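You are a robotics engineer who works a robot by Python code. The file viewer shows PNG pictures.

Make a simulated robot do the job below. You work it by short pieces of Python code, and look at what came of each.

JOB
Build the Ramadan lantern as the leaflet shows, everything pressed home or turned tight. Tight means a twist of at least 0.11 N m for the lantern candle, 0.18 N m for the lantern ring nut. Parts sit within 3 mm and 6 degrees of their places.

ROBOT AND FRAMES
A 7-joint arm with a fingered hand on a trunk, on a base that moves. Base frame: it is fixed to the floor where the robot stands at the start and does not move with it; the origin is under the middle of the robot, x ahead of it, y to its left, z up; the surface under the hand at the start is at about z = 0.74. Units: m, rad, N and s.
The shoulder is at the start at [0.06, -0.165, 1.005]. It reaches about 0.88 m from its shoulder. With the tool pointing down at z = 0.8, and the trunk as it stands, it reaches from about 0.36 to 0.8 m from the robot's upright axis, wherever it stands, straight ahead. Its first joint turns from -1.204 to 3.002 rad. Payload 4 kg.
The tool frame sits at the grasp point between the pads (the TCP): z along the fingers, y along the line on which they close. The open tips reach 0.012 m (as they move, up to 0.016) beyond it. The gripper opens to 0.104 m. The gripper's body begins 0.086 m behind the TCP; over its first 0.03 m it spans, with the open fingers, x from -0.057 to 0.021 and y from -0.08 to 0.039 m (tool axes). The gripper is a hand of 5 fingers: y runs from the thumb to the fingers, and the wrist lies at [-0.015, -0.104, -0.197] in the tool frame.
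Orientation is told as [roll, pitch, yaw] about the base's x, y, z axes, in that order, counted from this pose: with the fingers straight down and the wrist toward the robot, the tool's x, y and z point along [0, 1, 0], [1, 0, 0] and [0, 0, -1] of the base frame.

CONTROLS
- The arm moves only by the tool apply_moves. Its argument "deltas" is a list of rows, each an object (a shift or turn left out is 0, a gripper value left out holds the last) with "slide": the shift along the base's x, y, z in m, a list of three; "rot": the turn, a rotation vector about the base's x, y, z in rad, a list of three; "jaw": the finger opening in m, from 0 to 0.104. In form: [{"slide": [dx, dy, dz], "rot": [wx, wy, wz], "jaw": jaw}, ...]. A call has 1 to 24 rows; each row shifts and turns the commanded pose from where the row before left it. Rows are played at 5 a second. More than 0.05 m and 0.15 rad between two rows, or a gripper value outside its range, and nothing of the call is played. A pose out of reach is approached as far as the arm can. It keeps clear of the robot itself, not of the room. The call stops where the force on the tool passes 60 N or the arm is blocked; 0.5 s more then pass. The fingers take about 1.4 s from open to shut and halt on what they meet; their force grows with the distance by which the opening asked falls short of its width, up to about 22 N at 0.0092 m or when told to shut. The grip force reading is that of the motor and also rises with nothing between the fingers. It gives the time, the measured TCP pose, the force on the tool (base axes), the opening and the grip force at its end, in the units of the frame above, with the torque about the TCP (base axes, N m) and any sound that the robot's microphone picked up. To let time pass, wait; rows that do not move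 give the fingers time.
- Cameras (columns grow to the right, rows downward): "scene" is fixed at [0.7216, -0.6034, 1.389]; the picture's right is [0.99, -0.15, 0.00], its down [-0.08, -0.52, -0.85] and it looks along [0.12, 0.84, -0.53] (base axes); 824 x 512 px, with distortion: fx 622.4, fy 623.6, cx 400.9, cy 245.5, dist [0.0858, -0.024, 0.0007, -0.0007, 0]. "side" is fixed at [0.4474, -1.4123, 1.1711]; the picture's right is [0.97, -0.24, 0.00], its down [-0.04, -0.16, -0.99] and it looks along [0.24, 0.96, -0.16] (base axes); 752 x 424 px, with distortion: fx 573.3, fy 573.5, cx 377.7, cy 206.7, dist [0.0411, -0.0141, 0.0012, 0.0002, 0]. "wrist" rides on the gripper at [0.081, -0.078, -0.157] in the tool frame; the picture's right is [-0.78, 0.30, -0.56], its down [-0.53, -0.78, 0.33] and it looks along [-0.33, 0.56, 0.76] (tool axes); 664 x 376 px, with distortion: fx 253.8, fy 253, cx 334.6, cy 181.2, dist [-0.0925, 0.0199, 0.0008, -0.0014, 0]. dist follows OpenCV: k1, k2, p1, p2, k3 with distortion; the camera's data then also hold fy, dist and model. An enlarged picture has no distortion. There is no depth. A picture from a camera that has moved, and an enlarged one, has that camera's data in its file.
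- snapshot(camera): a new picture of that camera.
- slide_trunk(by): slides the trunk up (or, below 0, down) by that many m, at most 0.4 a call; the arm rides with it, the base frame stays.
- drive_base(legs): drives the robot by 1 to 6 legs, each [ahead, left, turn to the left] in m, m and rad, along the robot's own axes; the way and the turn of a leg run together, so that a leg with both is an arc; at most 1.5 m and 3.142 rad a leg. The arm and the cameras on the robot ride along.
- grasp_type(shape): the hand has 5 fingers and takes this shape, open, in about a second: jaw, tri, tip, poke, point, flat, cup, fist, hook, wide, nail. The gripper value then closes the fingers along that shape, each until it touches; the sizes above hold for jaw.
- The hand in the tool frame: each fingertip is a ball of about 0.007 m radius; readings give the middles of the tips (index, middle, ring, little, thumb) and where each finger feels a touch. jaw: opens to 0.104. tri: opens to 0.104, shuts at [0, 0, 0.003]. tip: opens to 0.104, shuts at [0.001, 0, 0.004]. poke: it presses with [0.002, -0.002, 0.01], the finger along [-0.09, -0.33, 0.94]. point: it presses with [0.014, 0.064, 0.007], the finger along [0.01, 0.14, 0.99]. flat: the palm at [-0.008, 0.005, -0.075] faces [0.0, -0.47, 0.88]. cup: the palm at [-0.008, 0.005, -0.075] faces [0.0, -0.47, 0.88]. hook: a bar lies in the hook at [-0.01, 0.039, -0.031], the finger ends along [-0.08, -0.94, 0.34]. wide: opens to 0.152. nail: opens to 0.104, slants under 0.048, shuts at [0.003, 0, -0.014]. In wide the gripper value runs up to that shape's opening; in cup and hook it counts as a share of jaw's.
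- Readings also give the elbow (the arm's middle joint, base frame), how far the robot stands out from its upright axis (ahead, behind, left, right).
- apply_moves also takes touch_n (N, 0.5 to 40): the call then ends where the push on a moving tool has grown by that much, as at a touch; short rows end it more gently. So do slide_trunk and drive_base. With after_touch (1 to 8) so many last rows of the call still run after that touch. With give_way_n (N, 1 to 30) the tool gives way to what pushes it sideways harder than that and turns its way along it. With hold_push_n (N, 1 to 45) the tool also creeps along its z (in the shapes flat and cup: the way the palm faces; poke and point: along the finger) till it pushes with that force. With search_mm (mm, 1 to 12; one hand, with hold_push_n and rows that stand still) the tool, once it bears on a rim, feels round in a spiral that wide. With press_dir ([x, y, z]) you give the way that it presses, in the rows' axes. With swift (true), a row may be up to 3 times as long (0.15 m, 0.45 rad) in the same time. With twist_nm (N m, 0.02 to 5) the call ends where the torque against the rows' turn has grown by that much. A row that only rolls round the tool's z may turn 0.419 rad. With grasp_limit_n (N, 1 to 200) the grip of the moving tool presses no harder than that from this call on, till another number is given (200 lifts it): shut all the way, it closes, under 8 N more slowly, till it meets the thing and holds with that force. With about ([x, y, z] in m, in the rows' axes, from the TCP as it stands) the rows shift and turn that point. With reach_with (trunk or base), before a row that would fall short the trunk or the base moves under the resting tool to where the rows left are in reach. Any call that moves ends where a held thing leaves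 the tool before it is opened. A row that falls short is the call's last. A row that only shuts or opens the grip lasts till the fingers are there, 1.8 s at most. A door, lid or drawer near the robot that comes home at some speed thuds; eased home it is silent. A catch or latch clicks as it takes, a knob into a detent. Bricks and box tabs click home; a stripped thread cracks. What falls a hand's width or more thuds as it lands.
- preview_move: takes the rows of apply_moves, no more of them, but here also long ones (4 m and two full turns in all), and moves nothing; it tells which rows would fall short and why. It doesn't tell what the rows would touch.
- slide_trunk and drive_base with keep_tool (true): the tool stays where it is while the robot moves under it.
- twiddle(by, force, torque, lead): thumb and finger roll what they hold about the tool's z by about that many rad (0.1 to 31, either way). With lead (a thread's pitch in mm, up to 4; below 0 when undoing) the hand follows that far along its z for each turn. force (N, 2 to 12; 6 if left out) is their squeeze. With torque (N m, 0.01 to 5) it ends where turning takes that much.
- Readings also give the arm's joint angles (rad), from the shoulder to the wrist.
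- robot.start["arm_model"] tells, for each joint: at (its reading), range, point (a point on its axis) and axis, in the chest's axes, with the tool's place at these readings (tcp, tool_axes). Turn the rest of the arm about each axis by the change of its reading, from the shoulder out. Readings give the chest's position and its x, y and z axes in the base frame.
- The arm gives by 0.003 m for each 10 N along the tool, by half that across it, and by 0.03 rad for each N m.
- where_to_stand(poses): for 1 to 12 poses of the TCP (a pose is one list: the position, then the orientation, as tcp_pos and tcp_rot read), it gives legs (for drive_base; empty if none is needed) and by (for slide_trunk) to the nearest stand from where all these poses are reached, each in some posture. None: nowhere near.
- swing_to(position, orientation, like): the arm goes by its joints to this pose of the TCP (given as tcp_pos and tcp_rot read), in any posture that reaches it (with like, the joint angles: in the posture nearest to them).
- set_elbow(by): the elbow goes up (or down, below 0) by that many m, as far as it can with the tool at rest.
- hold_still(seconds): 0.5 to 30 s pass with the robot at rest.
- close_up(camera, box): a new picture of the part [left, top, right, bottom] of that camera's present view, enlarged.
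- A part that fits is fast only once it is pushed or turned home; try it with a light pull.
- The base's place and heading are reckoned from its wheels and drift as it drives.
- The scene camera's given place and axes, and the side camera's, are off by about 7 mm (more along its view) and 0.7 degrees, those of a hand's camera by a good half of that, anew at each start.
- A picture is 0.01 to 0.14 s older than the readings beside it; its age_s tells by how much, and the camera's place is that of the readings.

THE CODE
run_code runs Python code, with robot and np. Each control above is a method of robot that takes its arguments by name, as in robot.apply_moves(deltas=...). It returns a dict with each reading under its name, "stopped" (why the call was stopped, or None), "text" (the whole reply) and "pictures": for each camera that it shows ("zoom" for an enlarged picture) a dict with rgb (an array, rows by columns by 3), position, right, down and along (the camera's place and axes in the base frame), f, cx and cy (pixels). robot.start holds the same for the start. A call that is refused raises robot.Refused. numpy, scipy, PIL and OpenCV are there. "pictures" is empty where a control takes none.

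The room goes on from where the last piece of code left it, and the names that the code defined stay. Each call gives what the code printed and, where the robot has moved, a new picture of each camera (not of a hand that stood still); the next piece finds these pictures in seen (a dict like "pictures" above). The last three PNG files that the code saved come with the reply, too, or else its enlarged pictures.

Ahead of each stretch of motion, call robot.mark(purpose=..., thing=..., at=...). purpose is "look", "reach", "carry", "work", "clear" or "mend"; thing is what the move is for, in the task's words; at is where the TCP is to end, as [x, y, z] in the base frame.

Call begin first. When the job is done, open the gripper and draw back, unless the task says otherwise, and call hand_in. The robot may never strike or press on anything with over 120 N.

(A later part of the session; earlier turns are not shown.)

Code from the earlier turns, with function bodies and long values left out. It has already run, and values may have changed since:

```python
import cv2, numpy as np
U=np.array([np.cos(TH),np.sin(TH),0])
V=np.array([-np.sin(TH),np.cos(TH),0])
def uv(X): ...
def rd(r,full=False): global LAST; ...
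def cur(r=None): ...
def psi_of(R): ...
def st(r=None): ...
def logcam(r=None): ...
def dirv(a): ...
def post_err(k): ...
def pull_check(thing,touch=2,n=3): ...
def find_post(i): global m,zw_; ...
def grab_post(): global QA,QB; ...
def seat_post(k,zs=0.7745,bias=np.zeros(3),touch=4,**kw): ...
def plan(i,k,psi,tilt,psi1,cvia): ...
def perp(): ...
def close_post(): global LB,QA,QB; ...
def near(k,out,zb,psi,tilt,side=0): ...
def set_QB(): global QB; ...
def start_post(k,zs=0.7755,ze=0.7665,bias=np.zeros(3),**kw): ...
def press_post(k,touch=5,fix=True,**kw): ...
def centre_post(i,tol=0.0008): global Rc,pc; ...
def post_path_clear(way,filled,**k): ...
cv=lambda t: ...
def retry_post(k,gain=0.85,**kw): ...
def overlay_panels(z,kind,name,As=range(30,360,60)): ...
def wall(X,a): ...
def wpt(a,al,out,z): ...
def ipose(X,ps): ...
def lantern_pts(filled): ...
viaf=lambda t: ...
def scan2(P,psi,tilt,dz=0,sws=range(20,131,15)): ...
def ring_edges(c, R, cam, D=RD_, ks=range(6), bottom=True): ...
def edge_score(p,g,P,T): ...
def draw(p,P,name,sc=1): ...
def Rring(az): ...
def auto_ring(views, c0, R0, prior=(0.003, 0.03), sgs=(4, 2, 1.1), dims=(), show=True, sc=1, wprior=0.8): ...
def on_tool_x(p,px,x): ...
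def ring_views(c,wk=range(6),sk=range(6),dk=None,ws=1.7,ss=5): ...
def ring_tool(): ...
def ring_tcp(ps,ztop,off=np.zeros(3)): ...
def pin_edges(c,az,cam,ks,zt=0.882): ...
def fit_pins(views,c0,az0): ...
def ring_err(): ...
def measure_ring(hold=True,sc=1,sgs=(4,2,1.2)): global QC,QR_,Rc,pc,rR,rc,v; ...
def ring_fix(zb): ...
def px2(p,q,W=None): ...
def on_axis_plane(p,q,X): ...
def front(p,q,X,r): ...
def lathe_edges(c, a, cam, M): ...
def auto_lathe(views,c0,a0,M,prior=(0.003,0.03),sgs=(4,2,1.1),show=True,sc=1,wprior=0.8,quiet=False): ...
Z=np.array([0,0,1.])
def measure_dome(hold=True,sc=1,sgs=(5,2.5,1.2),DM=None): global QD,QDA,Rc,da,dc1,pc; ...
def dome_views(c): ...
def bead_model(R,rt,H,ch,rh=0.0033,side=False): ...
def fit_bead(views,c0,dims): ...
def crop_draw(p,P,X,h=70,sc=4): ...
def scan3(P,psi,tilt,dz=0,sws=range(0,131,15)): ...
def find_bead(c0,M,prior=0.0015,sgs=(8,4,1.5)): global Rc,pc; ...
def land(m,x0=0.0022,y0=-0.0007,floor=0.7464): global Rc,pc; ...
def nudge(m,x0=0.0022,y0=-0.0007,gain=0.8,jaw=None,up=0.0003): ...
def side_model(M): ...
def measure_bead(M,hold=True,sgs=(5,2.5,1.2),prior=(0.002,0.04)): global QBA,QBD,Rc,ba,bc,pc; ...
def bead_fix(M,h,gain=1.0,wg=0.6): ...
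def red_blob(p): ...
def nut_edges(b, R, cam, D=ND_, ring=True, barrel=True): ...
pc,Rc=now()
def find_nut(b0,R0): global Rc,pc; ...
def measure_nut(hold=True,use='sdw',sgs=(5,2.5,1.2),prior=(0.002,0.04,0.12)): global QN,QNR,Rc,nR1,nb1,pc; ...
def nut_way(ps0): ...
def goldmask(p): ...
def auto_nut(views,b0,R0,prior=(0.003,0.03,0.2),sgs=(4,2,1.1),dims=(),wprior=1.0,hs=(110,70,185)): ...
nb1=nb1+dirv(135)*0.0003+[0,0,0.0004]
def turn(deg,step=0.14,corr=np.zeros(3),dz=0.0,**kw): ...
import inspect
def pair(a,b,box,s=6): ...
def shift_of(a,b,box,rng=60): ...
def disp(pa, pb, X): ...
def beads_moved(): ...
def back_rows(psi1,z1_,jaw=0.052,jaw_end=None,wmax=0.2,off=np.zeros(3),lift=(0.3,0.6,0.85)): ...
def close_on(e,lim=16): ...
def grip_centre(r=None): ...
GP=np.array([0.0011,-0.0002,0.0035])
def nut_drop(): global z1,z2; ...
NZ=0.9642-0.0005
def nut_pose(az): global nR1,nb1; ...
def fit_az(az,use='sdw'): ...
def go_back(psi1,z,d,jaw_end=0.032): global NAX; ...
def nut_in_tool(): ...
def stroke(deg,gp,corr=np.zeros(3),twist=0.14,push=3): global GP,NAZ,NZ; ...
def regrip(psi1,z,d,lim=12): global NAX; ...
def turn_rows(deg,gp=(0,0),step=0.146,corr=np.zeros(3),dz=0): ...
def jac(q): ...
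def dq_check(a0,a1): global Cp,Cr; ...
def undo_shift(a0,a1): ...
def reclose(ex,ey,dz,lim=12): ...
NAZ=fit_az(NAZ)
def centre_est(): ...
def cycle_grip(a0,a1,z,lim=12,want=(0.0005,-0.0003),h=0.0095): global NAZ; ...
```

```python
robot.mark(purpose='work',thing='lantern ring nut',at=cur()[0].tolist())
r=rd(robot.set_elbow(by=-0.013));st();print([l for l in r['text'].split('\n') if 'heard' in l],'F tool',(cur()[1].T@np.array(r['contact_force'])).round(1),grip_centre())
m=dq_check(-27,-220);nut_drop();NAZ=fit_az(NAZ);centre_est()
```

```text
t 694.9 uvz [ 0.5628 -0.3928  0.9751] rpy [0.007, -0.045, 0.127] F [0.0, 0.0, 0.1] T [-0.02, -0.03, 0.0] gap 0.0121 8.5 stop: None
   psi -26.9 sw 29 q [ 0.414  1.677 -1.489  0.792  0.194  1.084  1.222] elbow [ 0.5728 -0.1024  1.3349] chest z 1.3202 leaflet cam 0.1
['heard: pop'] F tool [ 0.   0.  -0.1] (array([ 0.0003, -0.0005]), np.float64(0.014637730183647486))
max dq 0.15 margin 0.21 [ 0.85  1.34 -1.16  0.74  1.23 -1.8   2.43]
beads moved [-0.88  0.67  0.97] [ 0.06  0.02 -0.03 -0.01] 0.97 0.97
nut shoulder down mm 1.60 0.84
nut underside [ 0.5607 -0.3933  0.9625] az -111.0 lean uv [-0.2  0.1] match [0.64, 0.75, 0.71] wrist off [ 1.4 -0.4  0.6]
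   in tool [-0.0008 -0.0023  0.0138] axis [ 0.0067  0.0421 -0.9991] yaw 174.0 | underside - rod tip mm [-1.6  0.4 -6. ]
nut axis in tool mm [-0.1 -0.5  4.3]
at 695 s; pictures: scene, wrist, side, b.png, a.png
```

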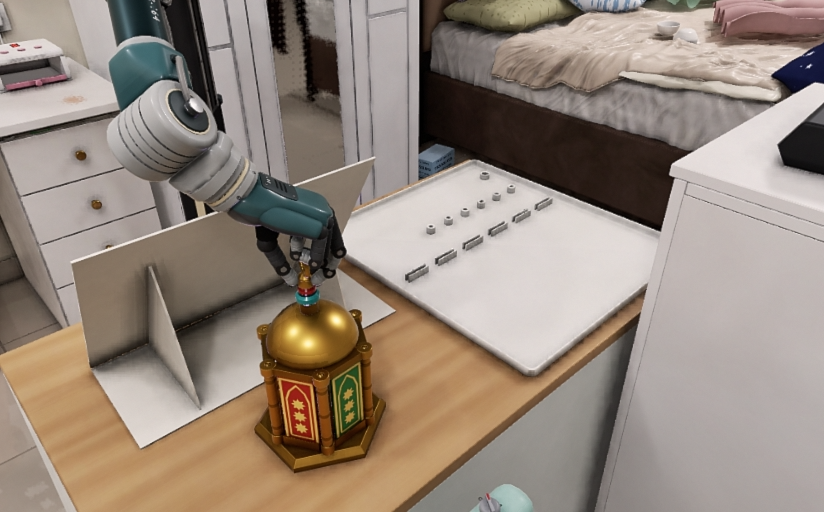

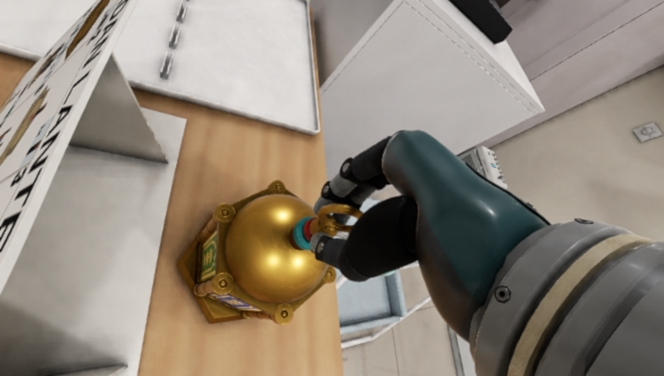

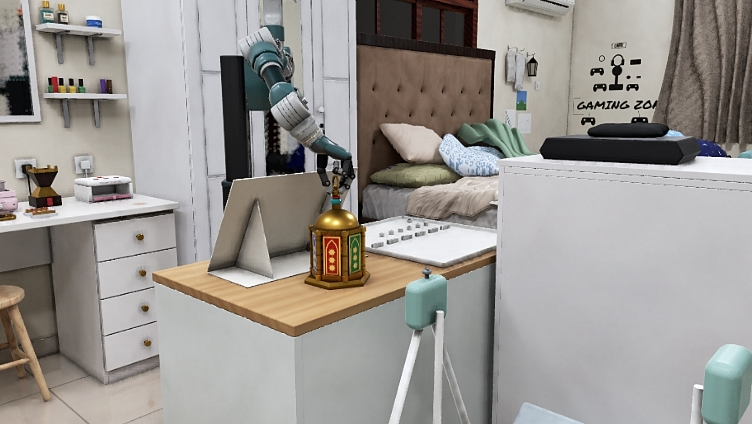

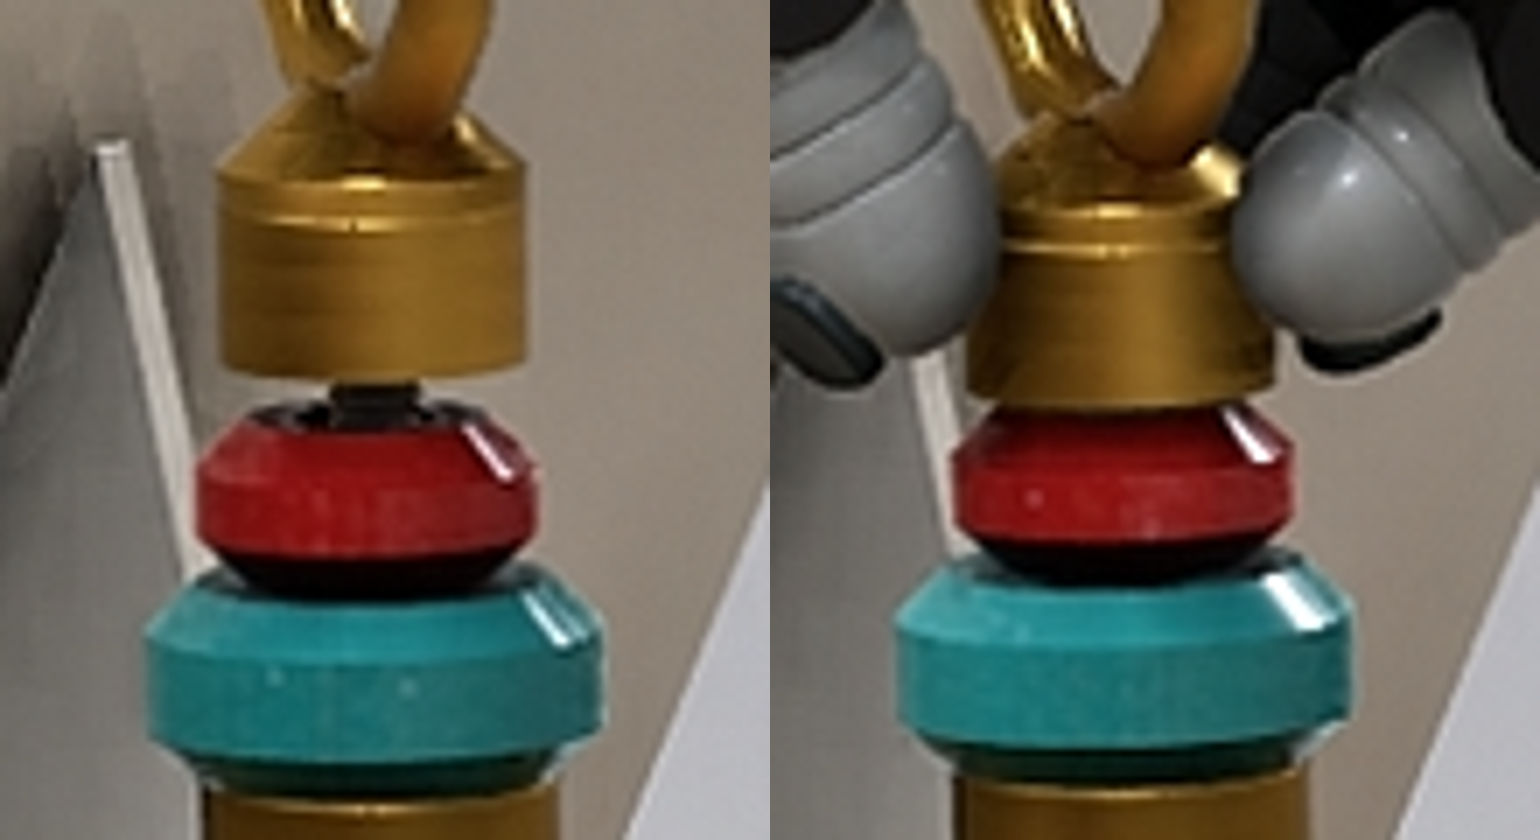

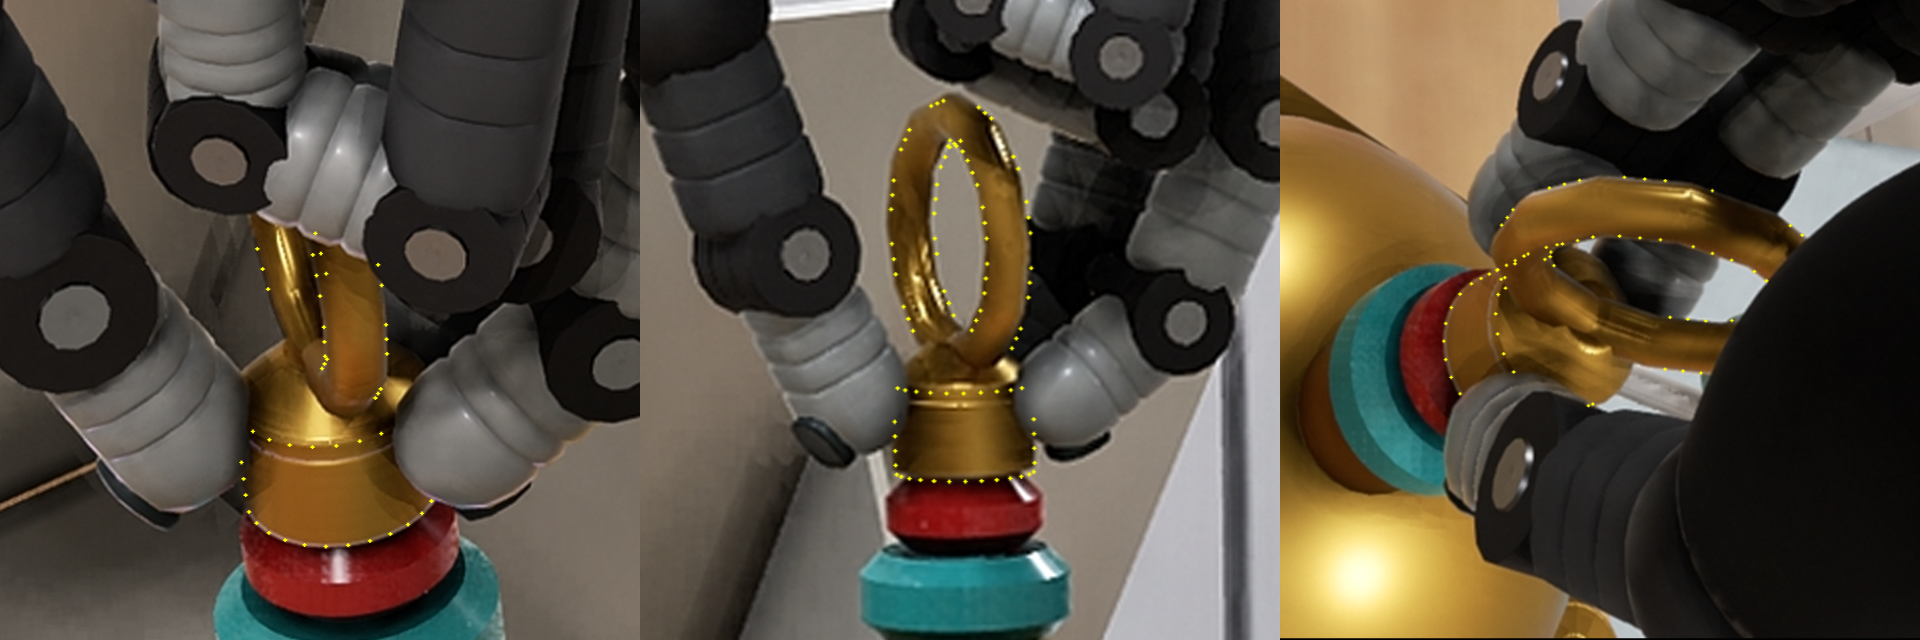

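```python
def stroke2(deg,gp,pre=np.zeros(3),corr=np.zeros(3),twist=0.14,push=4,step=0.146,**kw):
    global GP,NZ,NAZ
    GP=np.array([gp[0],gp[1],0.0035]);ps0=psi_of(cur()[1]);rows=turn_rows(deg,gp,step=step,corr=corr)
    for x,a in zip(rows,(0.6,0.4)): x['slide']=(np.array(x['slide'])+pre*a).tolist()
    robot.mark(purpose='work',thing='lantern ring nut',at=(cur()[0]+pre).tolist())
    r=rd(robot.apply_moves(deltas=rows,hold_push_n=push,press_dir=[0,0,-1],twist_nm=twist,**kw));st();logcam()
    print([l for l in r['text'].split('\n') if 'heard' in l or 'reach' in l or 'allow' in l],r.get('touch'),grip_centre(),'F tool',(cur()[1].T@np.array(r['contact_force'])).round(1))
    dps=(psi_of(cur()[1])-ps0-20)%360-340;NZ+=dps/360*0.001*0.94;nut_drop();NAZ=fit_az((NAZ+dps*0.94)%180-180);return r
r=stroke2(-193,(0.0003,-0.0004),pre=U*0.0011+V*-0.0008,push=4.5)
```

```text
t 700.2 uvz [ 0.5642 -0.3917  0.9702] rpy [0.003, -0.047, 3.037] F [1.4, -5.1, 3.7] T [-0.01, -0.02, 0.05] gap 0.011 11.6 stop: None
   psi 139.8 sw 75 q [ 0.812  1.365 -1.141  0.777  1.257 -1.78   2.459] elbow [ 0.631  -0.1457  1.267 ] chest z 1.3205 leaflet hand 0.15
["joints allow a turn about the tool's z of: [0.349, -2.094]", 'heard: snap'] [[0.0059, 0.0065, 0.0023], [-0.0056, 0.0053, 0.0054], None, None, [-0.0015, -0.0095, 0.0015]] (array([-0.    , -0.0016]), np.float64(0.013698622398012285)) F tool [ 4.9 -1.7 -3.8]
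beads moved [-0.1   0.09  0.05] [-0.07 -0.03  0.03  0.01] 0.96 0.94
nut shoulder down mm 2.94 0.94
nut underside [ 0.5618 -0.3943  0.9612] az -106.5 lean uv [-0.1  0.3] match [0.7, 0.76, 0.64] wrist off [ 0.8  0.1 -0.6]
   in tool [ 0.0007 -0.0005  0.0101] axis [ 0.0009  0.049  -0.9988] yaw -23.7 | underside - rod tip mm [-0.4 -0.5 -7.3]
at 700 s; pictures: scene, wrist, side, b.png, a.png
```

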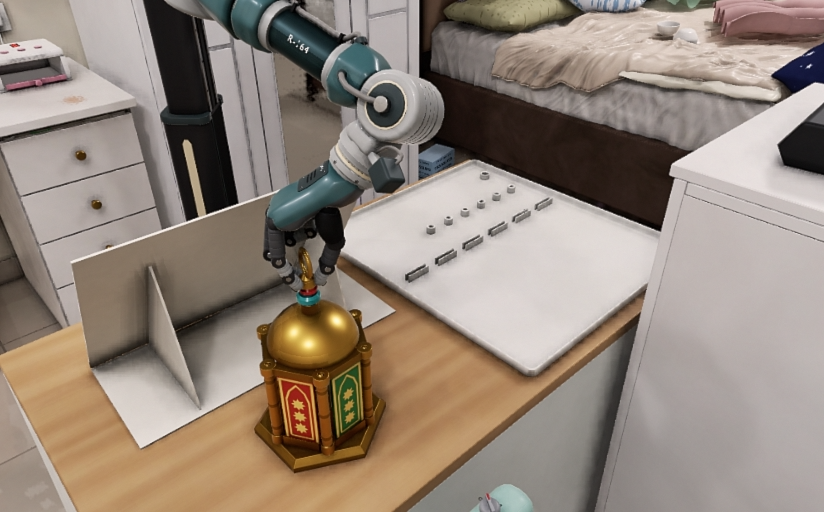

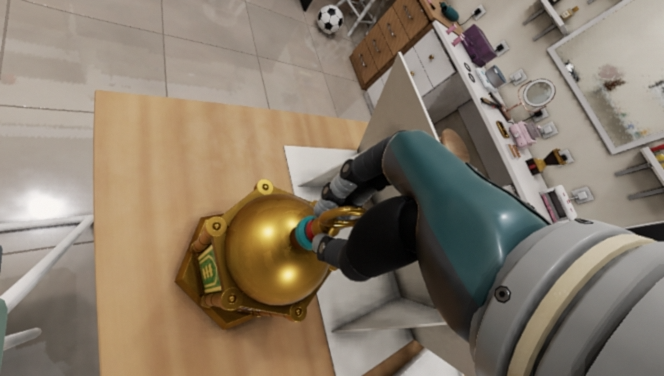

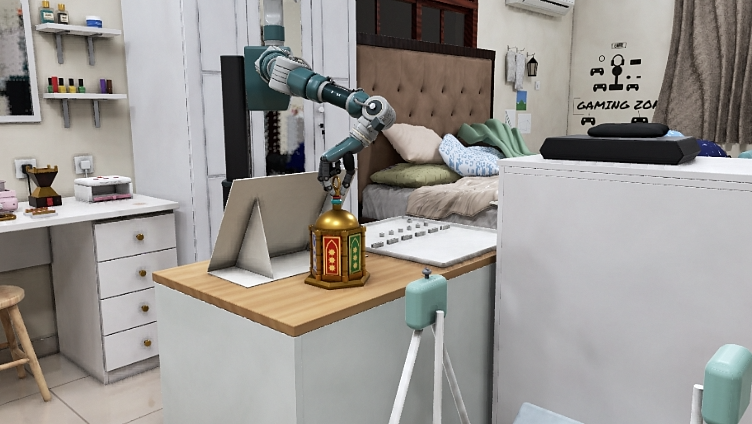

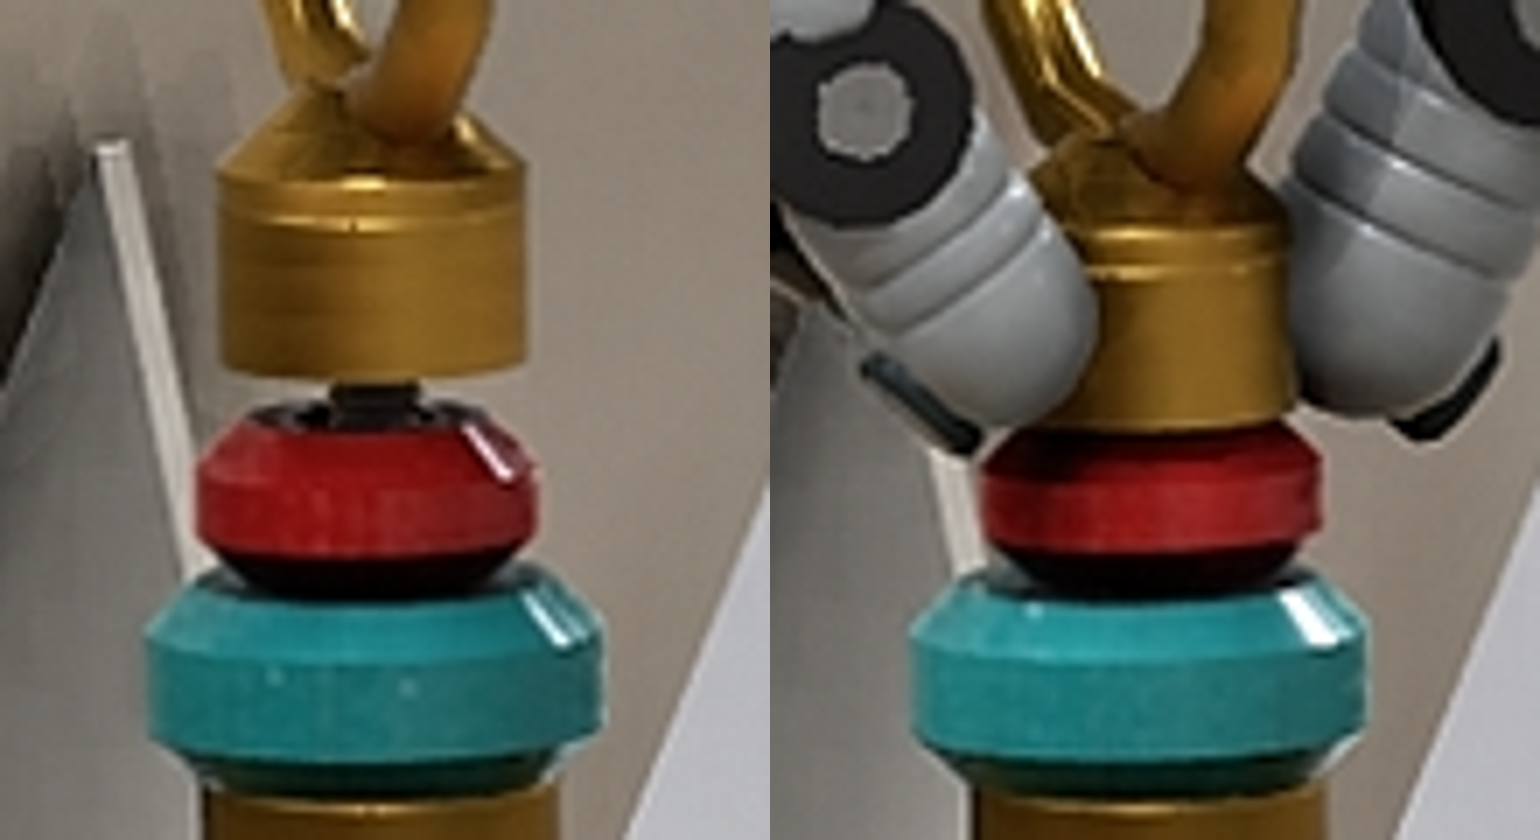

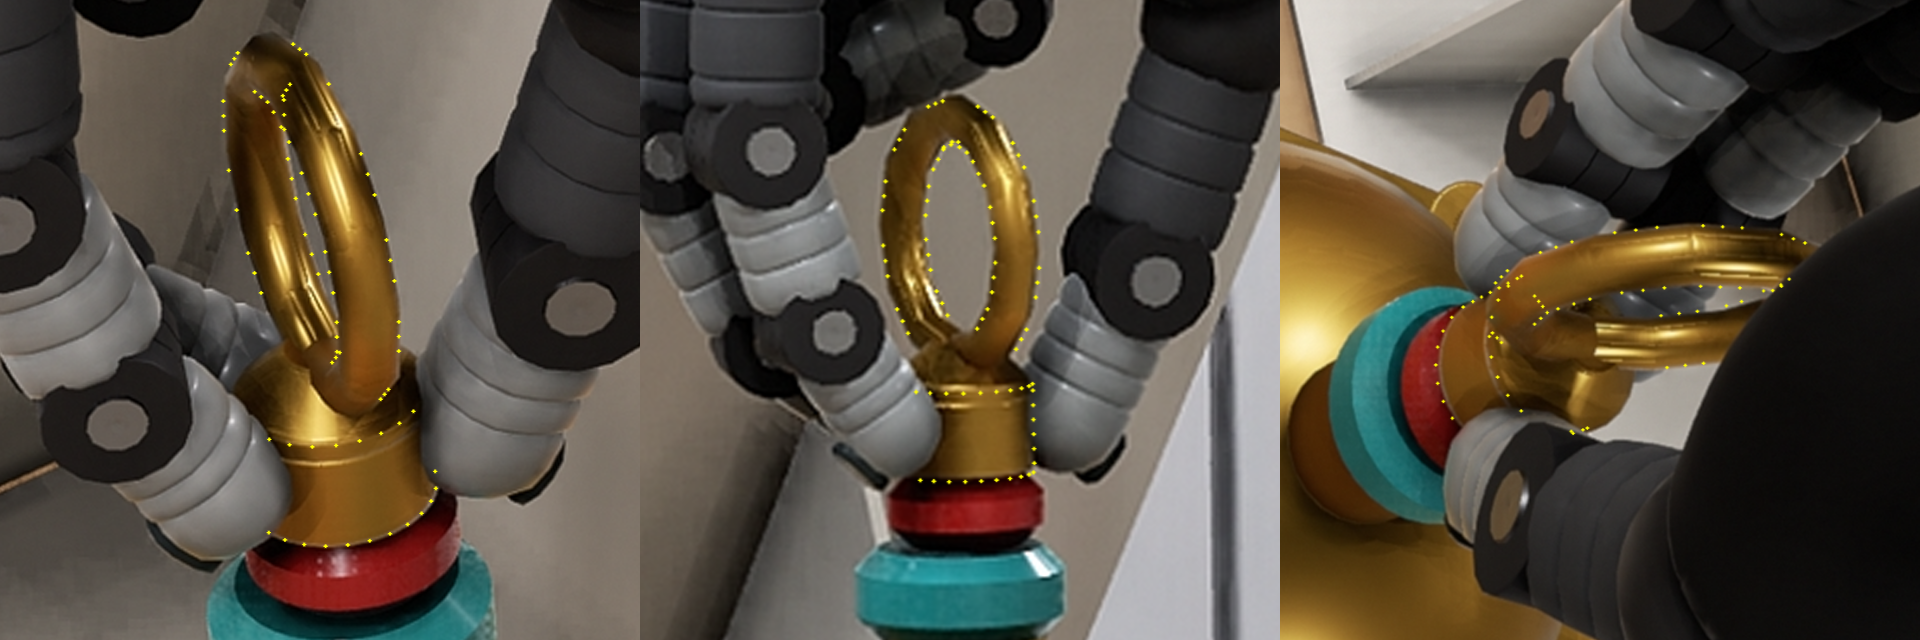

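```python
back_rows.__defaults__=(0.052,None,0.2,np.zeros(3),(0.05,0.45,0.8))
def cycle_grip(a0,a1,z,lim=12,want=(0.0005,-0.0003),h=0.009,extra=np.zeros(3),a2=-220):
    global NAZ
    m=dq_check(a0,a1);assert m<0.3
    r=go_back(a1,z,undo_shift(a1,a0)+extra,jaw_end=0.030);assert not r['stopped']
    if dq_check(a1,a2)>0.26: r=rd(robot.set_elbow(by=-0.012));st();dq_check(a1,a2)
    nut_drop();NAZ=fit_az(NAZ);c=centre_est();assert np.linalg.norm(c[:2])<0.006
    e=Rc@np.array([c[0]-want[0],c[1]-want[1],0]);e[2]=np.clip((nb1[2]+h+0.0035)-(pc[2]+cur()[0][2])/2,-0.003,0.003);print('shift',(uv(e)*1e3).round(1))
    rows=[{'slide':(e*0.65).tolist(),'jaw':0.026},{'slide':(e*0.35).tolist(),'jaw':0.022},{'jaw':0.0}]
    robot.mark(purpose='reach',thing='lantern ring nut',at=(cur()[0]+e).tolist())
    r=rd(robot.apply_moves(deltas=rows,grasp_limit_n=lim));print([l for l in r['text'].split('\n') if 'heard' in l],r['fingertips'],r.get('touch'),'F tool',(cur()[1].T@np.array(r['contact_force'])).round(1),grip_centre());logcam()
    nut_drop();NAZ=fit_az(NAZ);centre_est();return r
r=cycle_grip(-220,-27,0.9755,extra=U*-0.0012+V*-0.001)
```

```text
max dq 0.15 margin 0.22 [ 0.55  1.66 -1.6   0.78  0.18  1.07  1.22]
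t 706.5 uvz [ 0.5633 -0.3937  0.9731] rpy [0.009, -0.046, 0.124] F [-1.0, -0.9, -0.1] T [0.02, -0.03, 0.01] gap 0.0285 0.0 stop: None
   psi -27.1 sw 29 q [ 0.405  1.667 -1.482  0.778  0.199  1.087  1.222] elbow [ 0.574  -0.1014  1.3327] chest z 1.3205 leaflet cam 0.098
["joints allow a turn about the tool's z of: [3.665, -0.349]"] [[0.0087, 0.0218, 0.004], [-0.009, 0.0222, 0.0043], [-0.0247, -0.0074, -0.0562], [-0.0364, -0.0077, -0.0628], [0.0006, -0.0214, 0.0032]] None
max dq 0.15 margin 0.22 [ 0.86  1.33 -1.18  0.72  1.24 -1.79  2.43]
beads moved [-0.06  0.15 -0.07] [ 0.13  0.05 -0.06 -0.02] 0.96 0.96
nut shoulder down mm 2.96 0.97
nut underside [ 0.5617 -0.3943  0.9612] az -107.3 lean uv [0. 0.] match [0.68, 0.78, 0.68] wrist off [1.  0.6 0.1]
   in tool [-0.0003 -0.0011  0.0121] axis [ 0.0067  0.0491 -0.9988] yaw 170.1 | underside - rod tip mm [-0.5 -0.5 -7.3]
nut axis in tool mm [ 1.  -0.1  3.1]
shift [0.4 0.4 0.5]
t 708.2 uvz [ 0.5627 -0.3933  0.9736] rpy [0.007, -0.046, 0.124] F [-2.9, -0.7, -0.7] T [0.02, 0.0, 0.0] gap 0.0174 12.1 stop: None
[] [[0.0078, 0.0131, 0.0028], [-0.0091, 0.012, 0.0027], [-0.025, -0.0075, -0.0627], [-0.0362, -0.0073, -0.0677], [0.0005, -0.0138, 0.0028]] [[0.0056, 0.0078, 0.0018], [-0.0051, 0.008, 0.0011], None, None, [0.0003, -0.0088, 0.0018]] F tool [-0.3 -3.   0.6] (array([0.0001, 0.0007]), np.float64(0.014549072629195196))
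beads moved [-0.02  0.13 -0.05] [ 0.1   0.04 -0.05 -0.02] 0.97 0.96
nut shoulder down mm 2.95 0.9
nut underside [ 0.5616 -0.3943  0.9612] az -106.9 lean uv [ 0.2 -0.1] match [0.63, 0.76, 0.69] wrist off [ 0.4  0.4 -0.2]
   in tool [-0.0003 -0.0004  0.0112] axis [ 0.0072  0.0517 -0.9986] yaw 169.7 | underside - rod tip mm [-0.6 -0.5 -7.2]
nut axis in tool mm [0.6 0.2 2.4]
at 708 s; pictures: scene, wrist, side, b.png, a.png
```

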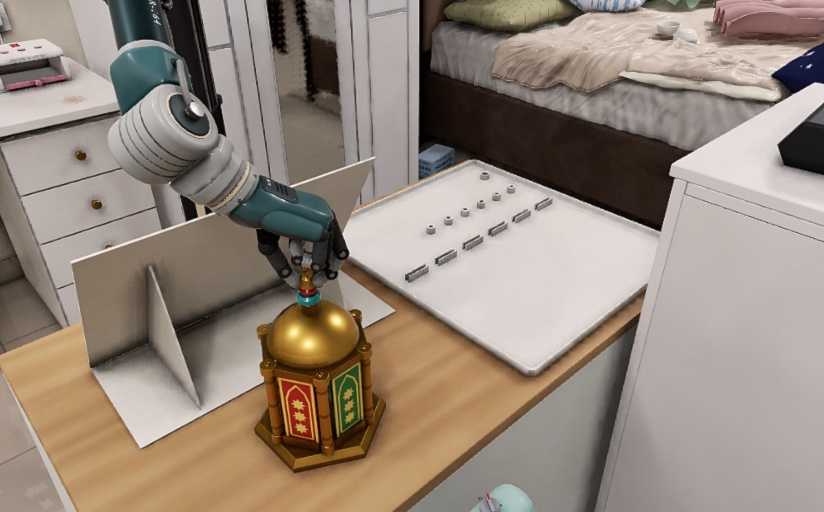

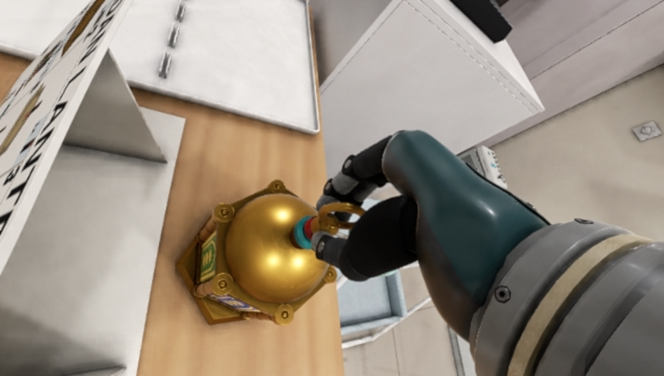

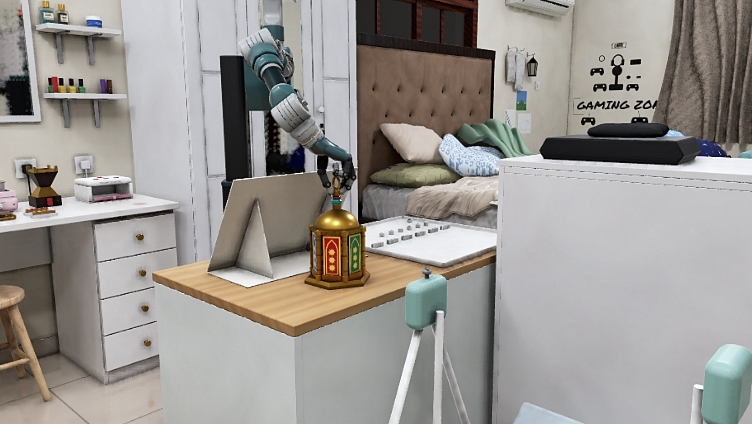

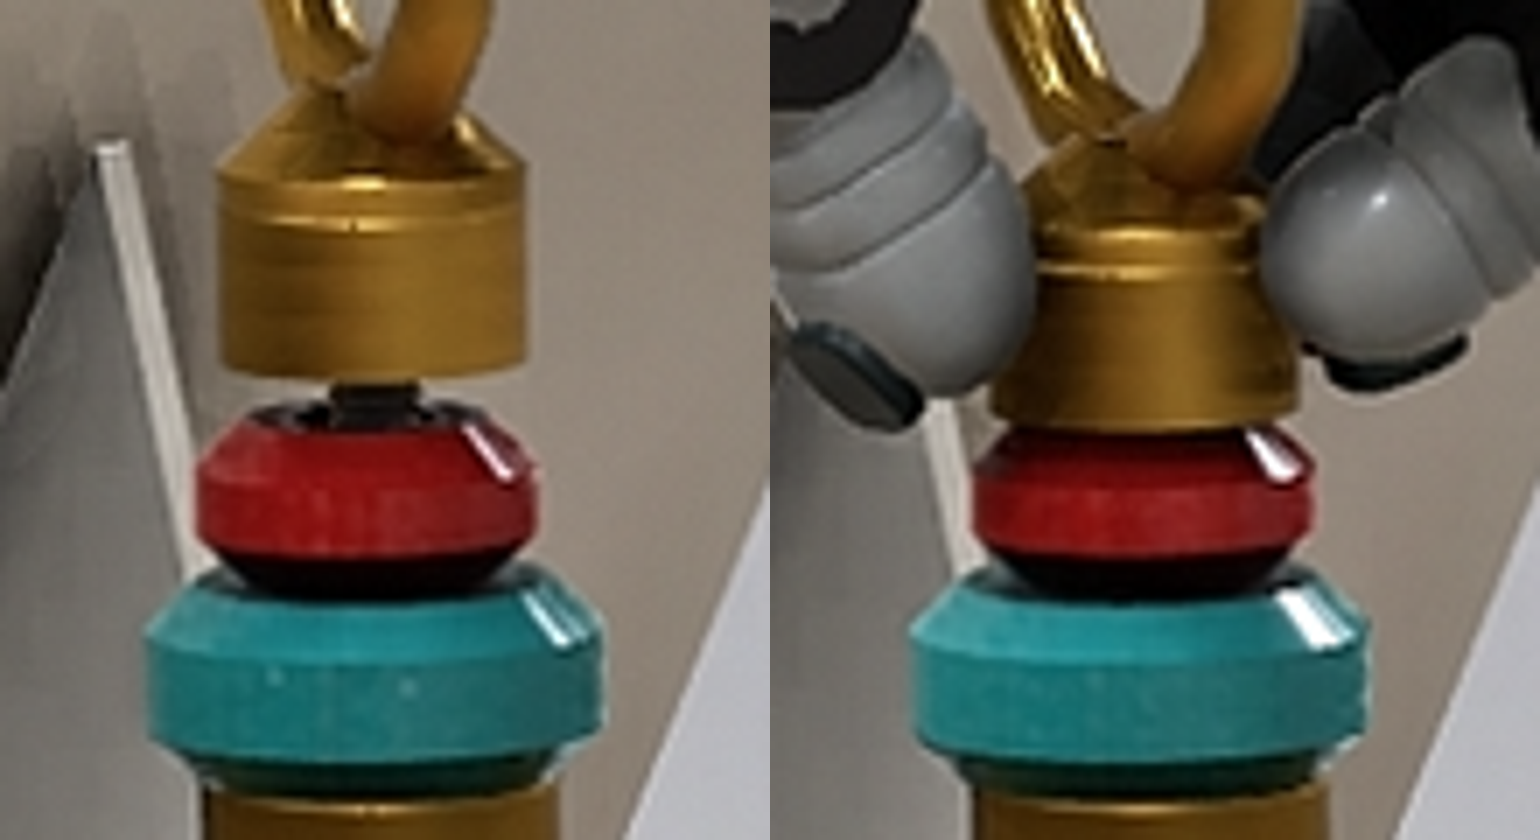

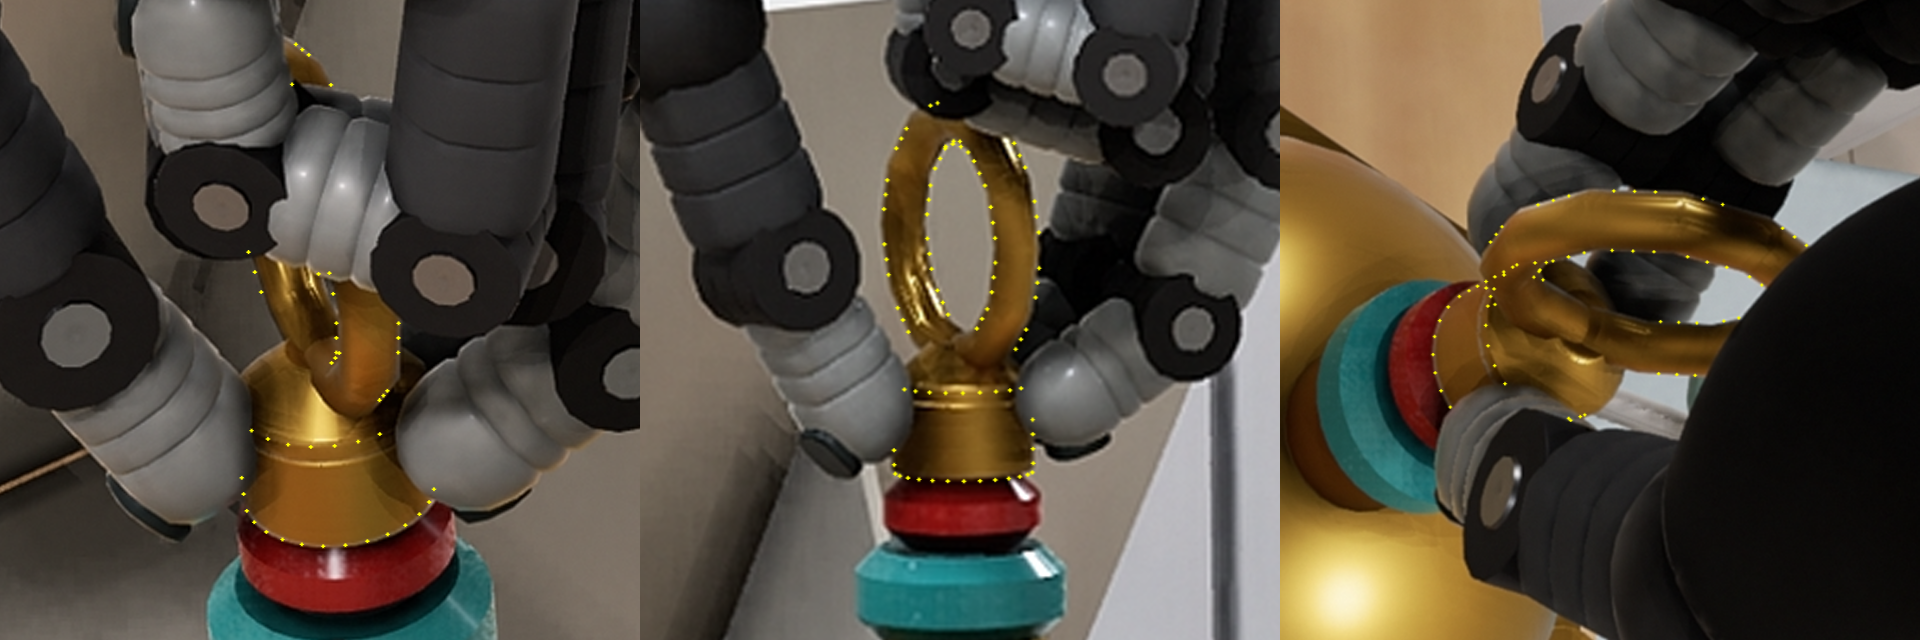

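```python
r=stroke2(-193,(0.0003,0.0003),pre=dirv(-27)*-0.0005,corr=U*-0.0002+V*-0.0008,push=5,twist=0.2,grasp_limit_n=22)
print(r['text'])
```

```text
t 713.4 uvz [ 0.5647 -0.3945  0.9696] rpy [-0.001, -0.054, 3.042] F [-0.1, -2.4, 4.9] T [0.0, 0.1, 0.11] gap 0.0136 21.5 stop: None
   psi 140.1 sw 75 q [ 0.89   1.342 -1.243  0.733  1.272 -1.773  2.438] elbow [ 0.6414 -0.1473  1.2637] chest z 1.3199 leaflet hand 0.153
["joints allow a turn about the tool's z of: [0.175, -2.094]", 'heard: pop'] [[0.0061, 0.0081, 0.002], [-0.0064, 0.0086, 0.0081], None, None, [0.0001, -0.0071, 0.0006]] (array([-0.0006,  0.001 ]), np.float64(0.013317369451921815)) F tool [ 2.4  0.1 -4.9]
beads moved [-0.5  -0.38 -0.22] [-0.05 -0.02  0.02  0.01] 0.96 0.92
nut shoulder down mm 3.69 0.9
nut underside [ 0.5616 -0.3945  0.9605] az -105.9 lean uv [-0.   0.2] match [0.7, 0.76, 0.64] wrist off [ 0.3  0.4 -0.2]
   in tool [0.0006 0.0011 0.0082] axis [-0.0054  0.0583 -0.9983] yaw -24.0 | underside - rod tip mm [-0.6 -0.7 -8. ]
time: 713.4
tcp_pos: [0.6888, -0.0089, 0.9696]
tcp_rot: [-0.001, -0.054, 3.042]
contact_force: [-0.1, -2.4, 4.9]
torque: [0.0, 0.1, 0.11]
finger_gap: 0.0136
finger_force: 21.5
shape: tri
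fingertips: [[0.0083, 0.0109, 0.0035], [-0.0095, 0.0109, 0.0014], [-0.025, -0.0049, -0.0659], [-0.037, -0.0062, -0.0712], [0.0002, -0.0123, 0.0028]]
touch: [[0.0061, 0.0081, 0.002], [-0.0064, 0.0086, 0.0081], -, -, [0.0001, -0.0071, 0.0006]]
joint angles: [0.89, 1.342, -1.243, 0.733, 1.272, -1.773, 2.438]
elbow: [0.6133, 0.2387, 1.2637]
joints allow a turn about the tool's z of: [0.175, -2.094]
trunk travel left (down, up): [-0.815, 0.095]
robot x, y, heading: [0.5622, 0.7448, -0.174]
stands out: [0.43, 0.24, 0.24, 0.754]
chest position: [0.5649, 0.7394, 1.3199]
chest axes: [[0.985, -0.1724, -0.0013], [0.1724, 0.985, 0.0046], [0.0005, -0.0047, 1.0]]
heard: pop
at 713 s; pictures: scene, wrist, side, b.png, a.png
```

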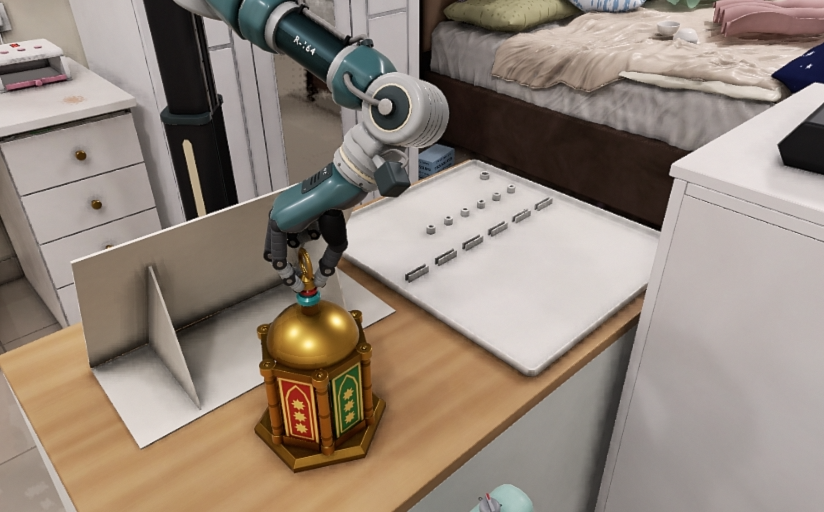

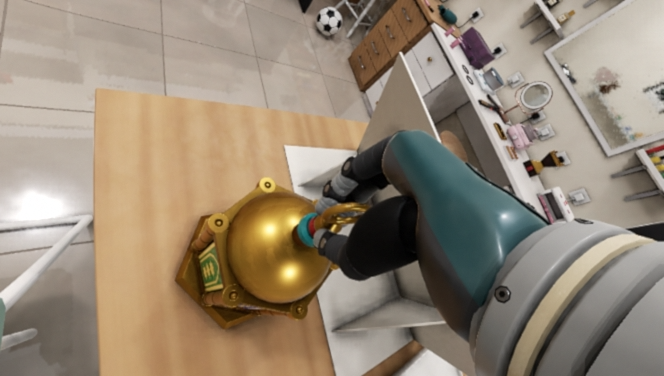

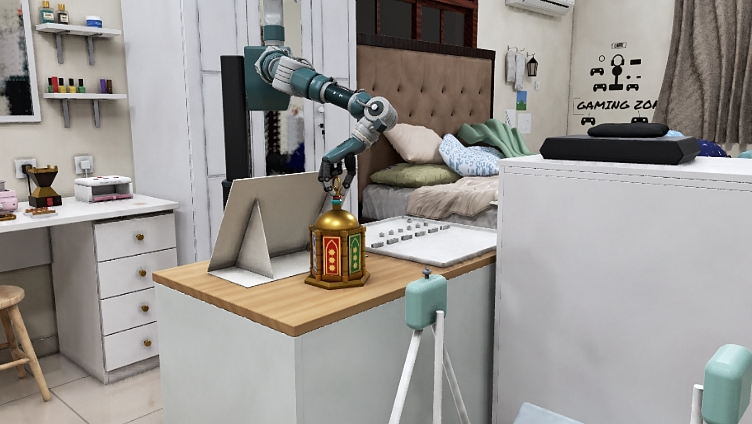

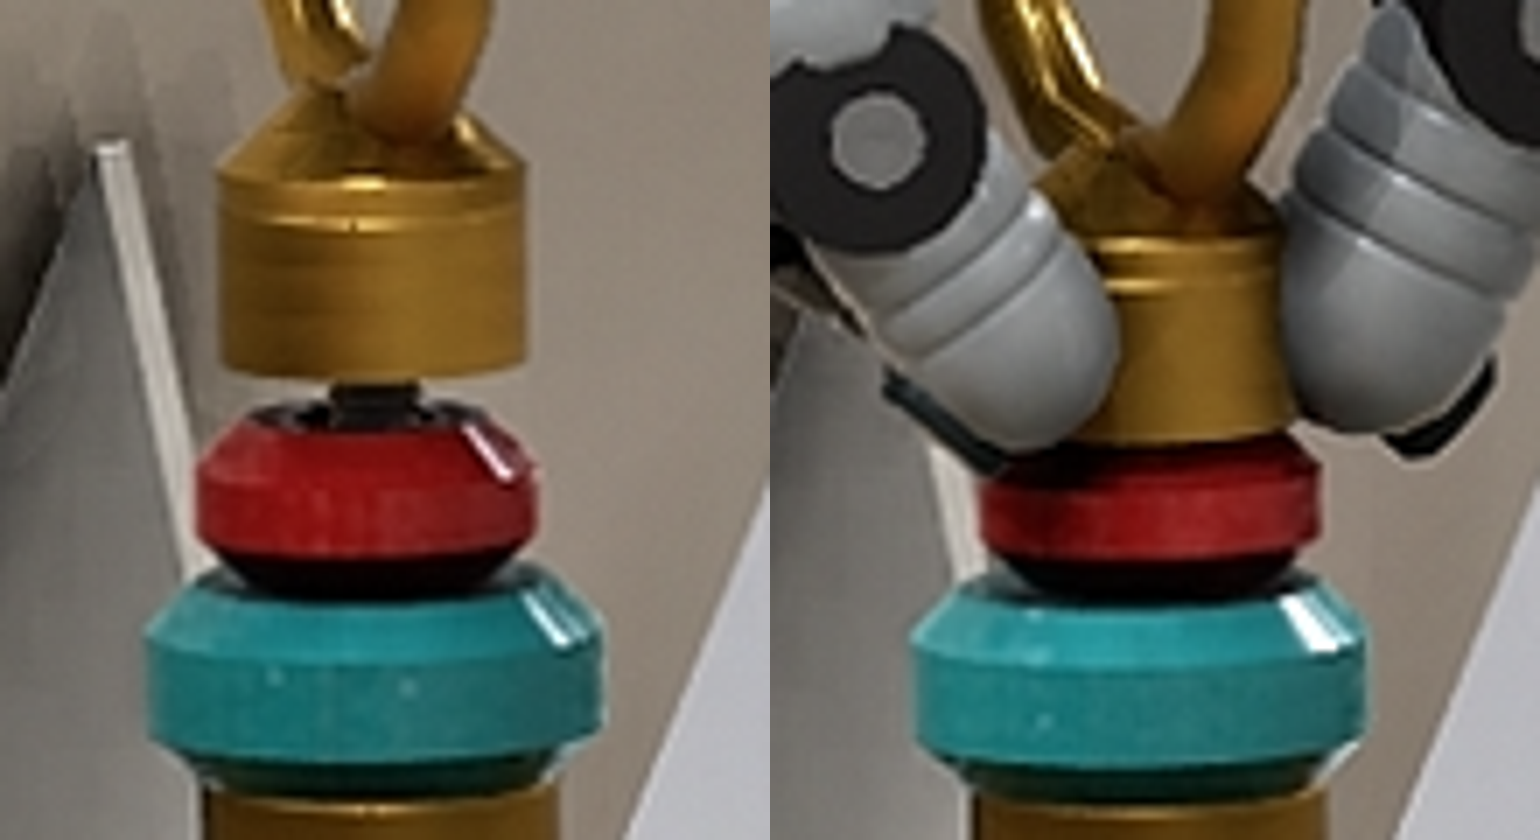

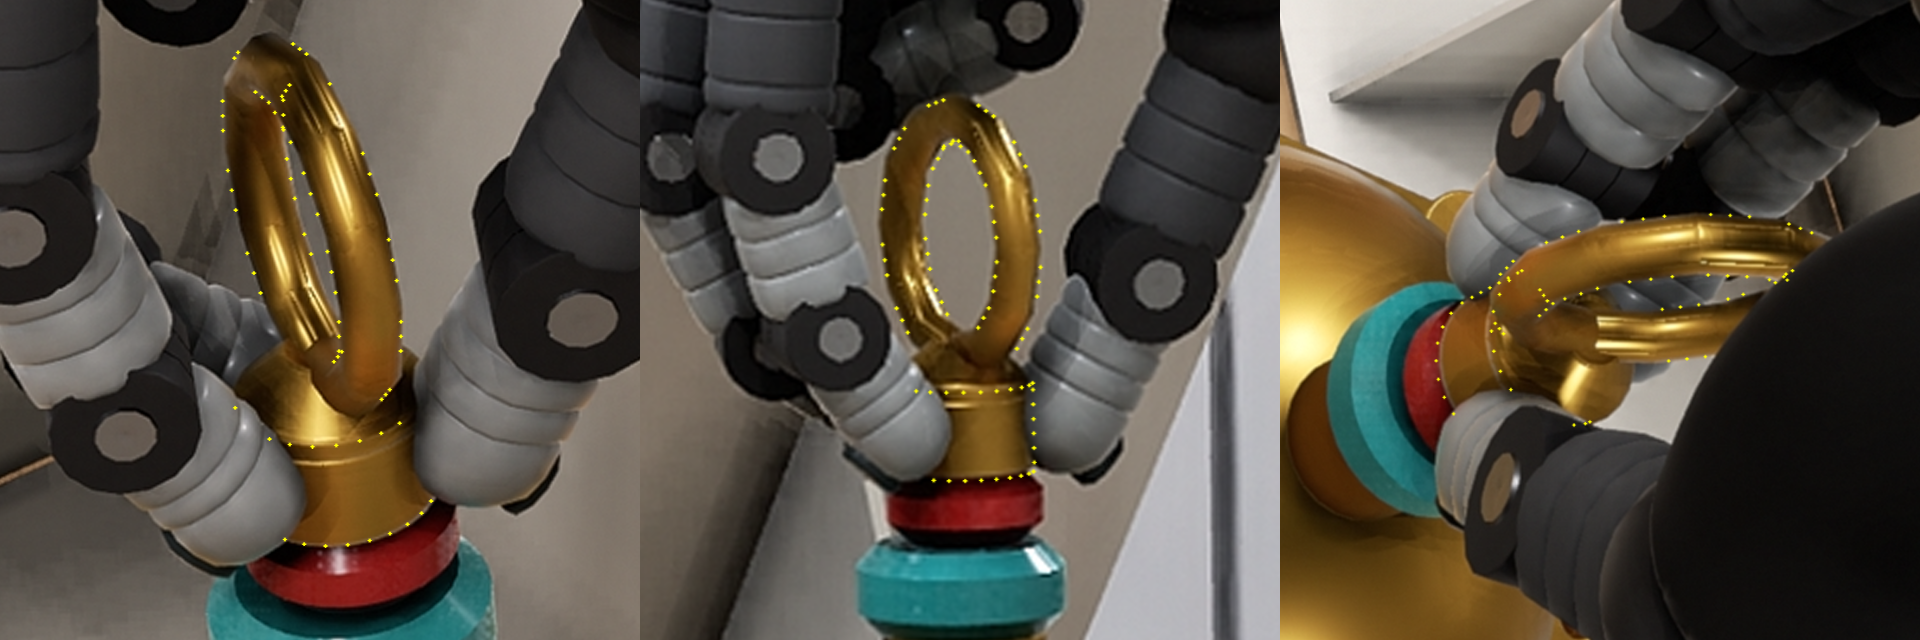

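```python
NZ=0.9606
r=cycle_grip(-220,-33,0.976,lim=22,h=0.0100,extra=U*-0.0005+V*0.0002,want=(0.0003,0.0))
```

```text
max dq 0.15 margin 0.23 [ 0.38  1.7  -1.49  0.86  0.27  0.97  1.24]
t 718.9 uvz [ 0.564  -0.3943  0.9738] rpy [0.011, -0.044, 0.022] F [0.0, 0.8, 0.5] T [0.01, 0.0, 0.01] gap 0.0344 7.7 stop: None
   psi -32.9 sw 25 q [ 0.236  1.71  -1.388  0.871  0.314  0.988  1.237] elbow [ 0.5737 -0.1008  1.3495] chest z 1.323 leaflet cam 0.098
["joints allow a turn about the tool's z of: [3.665, -0.349]"] [[0.0073, 0.0217, 0.0028], [-0.0089, 0.0223, 0.0027], [-0.0249, -0.0073, -0.0558], [-0.0358, -0.0078, -0.0622], [0.0002, -0.0213, 0.0021]] None
max dq 0.17 margin 0.25 [ 0.99  1.34 -1.4   0.72  1.33 -1.75  2.44]
beads moved [-0.31  0.01 -0.26] [ 0.02  0.01 -0.01 -0.  ] 0.94 0.93
nut shoulder down mm 3.71 0.92
nut underside [ 0.5618 -0.3941  0.9604] az -106.1 lean uv [0.1 0. ] match [0.66, 0.77, 0.6] wrist off [ 1.4  0.8 -0.2]
   in tool [-0.0011 -0.0024  0.0122] axis [ 0.014   0.0457 -0.9989] yaw 163.1 | underside - rod tip mm [-0.4 -0.3 -8. ]
nut axis in tool mm [ 0.8 -1.3  3.4]
shift [-0.8  1.1  0.7]
t 721.3 uvz [ 0.5626 -0.3933  0.9733] rpy [0.009, -0.043, 0.019] F [0.4, -1.8, -1.0] T [-0.02, -0.04, -0.03] gap 0.0111 21.7 stop: None
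[] [[0.0103, 0.0132, 0.0043], [-0.0086, 0.0091, 0.0025], [-0.0247, -0.0072, -0.0609], [-0.0369, -0.0079, -0.0669], [0.0003, -0.0133, 0.0015]] [[0.0083, 0.0094, 0.0025], [-0.0049, 0.007, 0.0057], None, None, [0.002, -0.0085, 0.0028]] F tool [-1.8  0.3  1. ] (array([0.0031, 0.0008]), np.float64(0.014355983246051094))
beads moved [0.37 1.03 0.24] [ 0.11  0.04 -0.05 -0.02] 0.95 0.93
nut shoulder down mm 2.96 0.76
nut underside [ 0.5619 -0.3937  0.9612] az -104.2 lean uv [ 0. -0.] match [0.6, 0.78, 0.64] wrist off [0.9 0.3 0.1]
   in tool [0.0012 0.0006 0.0132] axis [ 0.0092  0.0428 -0.999 ] yaw 161.0 | underside - rod tip mm [-0.3  0.1 -7.3]
nut axis in tool mm [2.3 1.6 4.2]
at 721 s; pictures: scene, wrist, side, b.png, a.png
```

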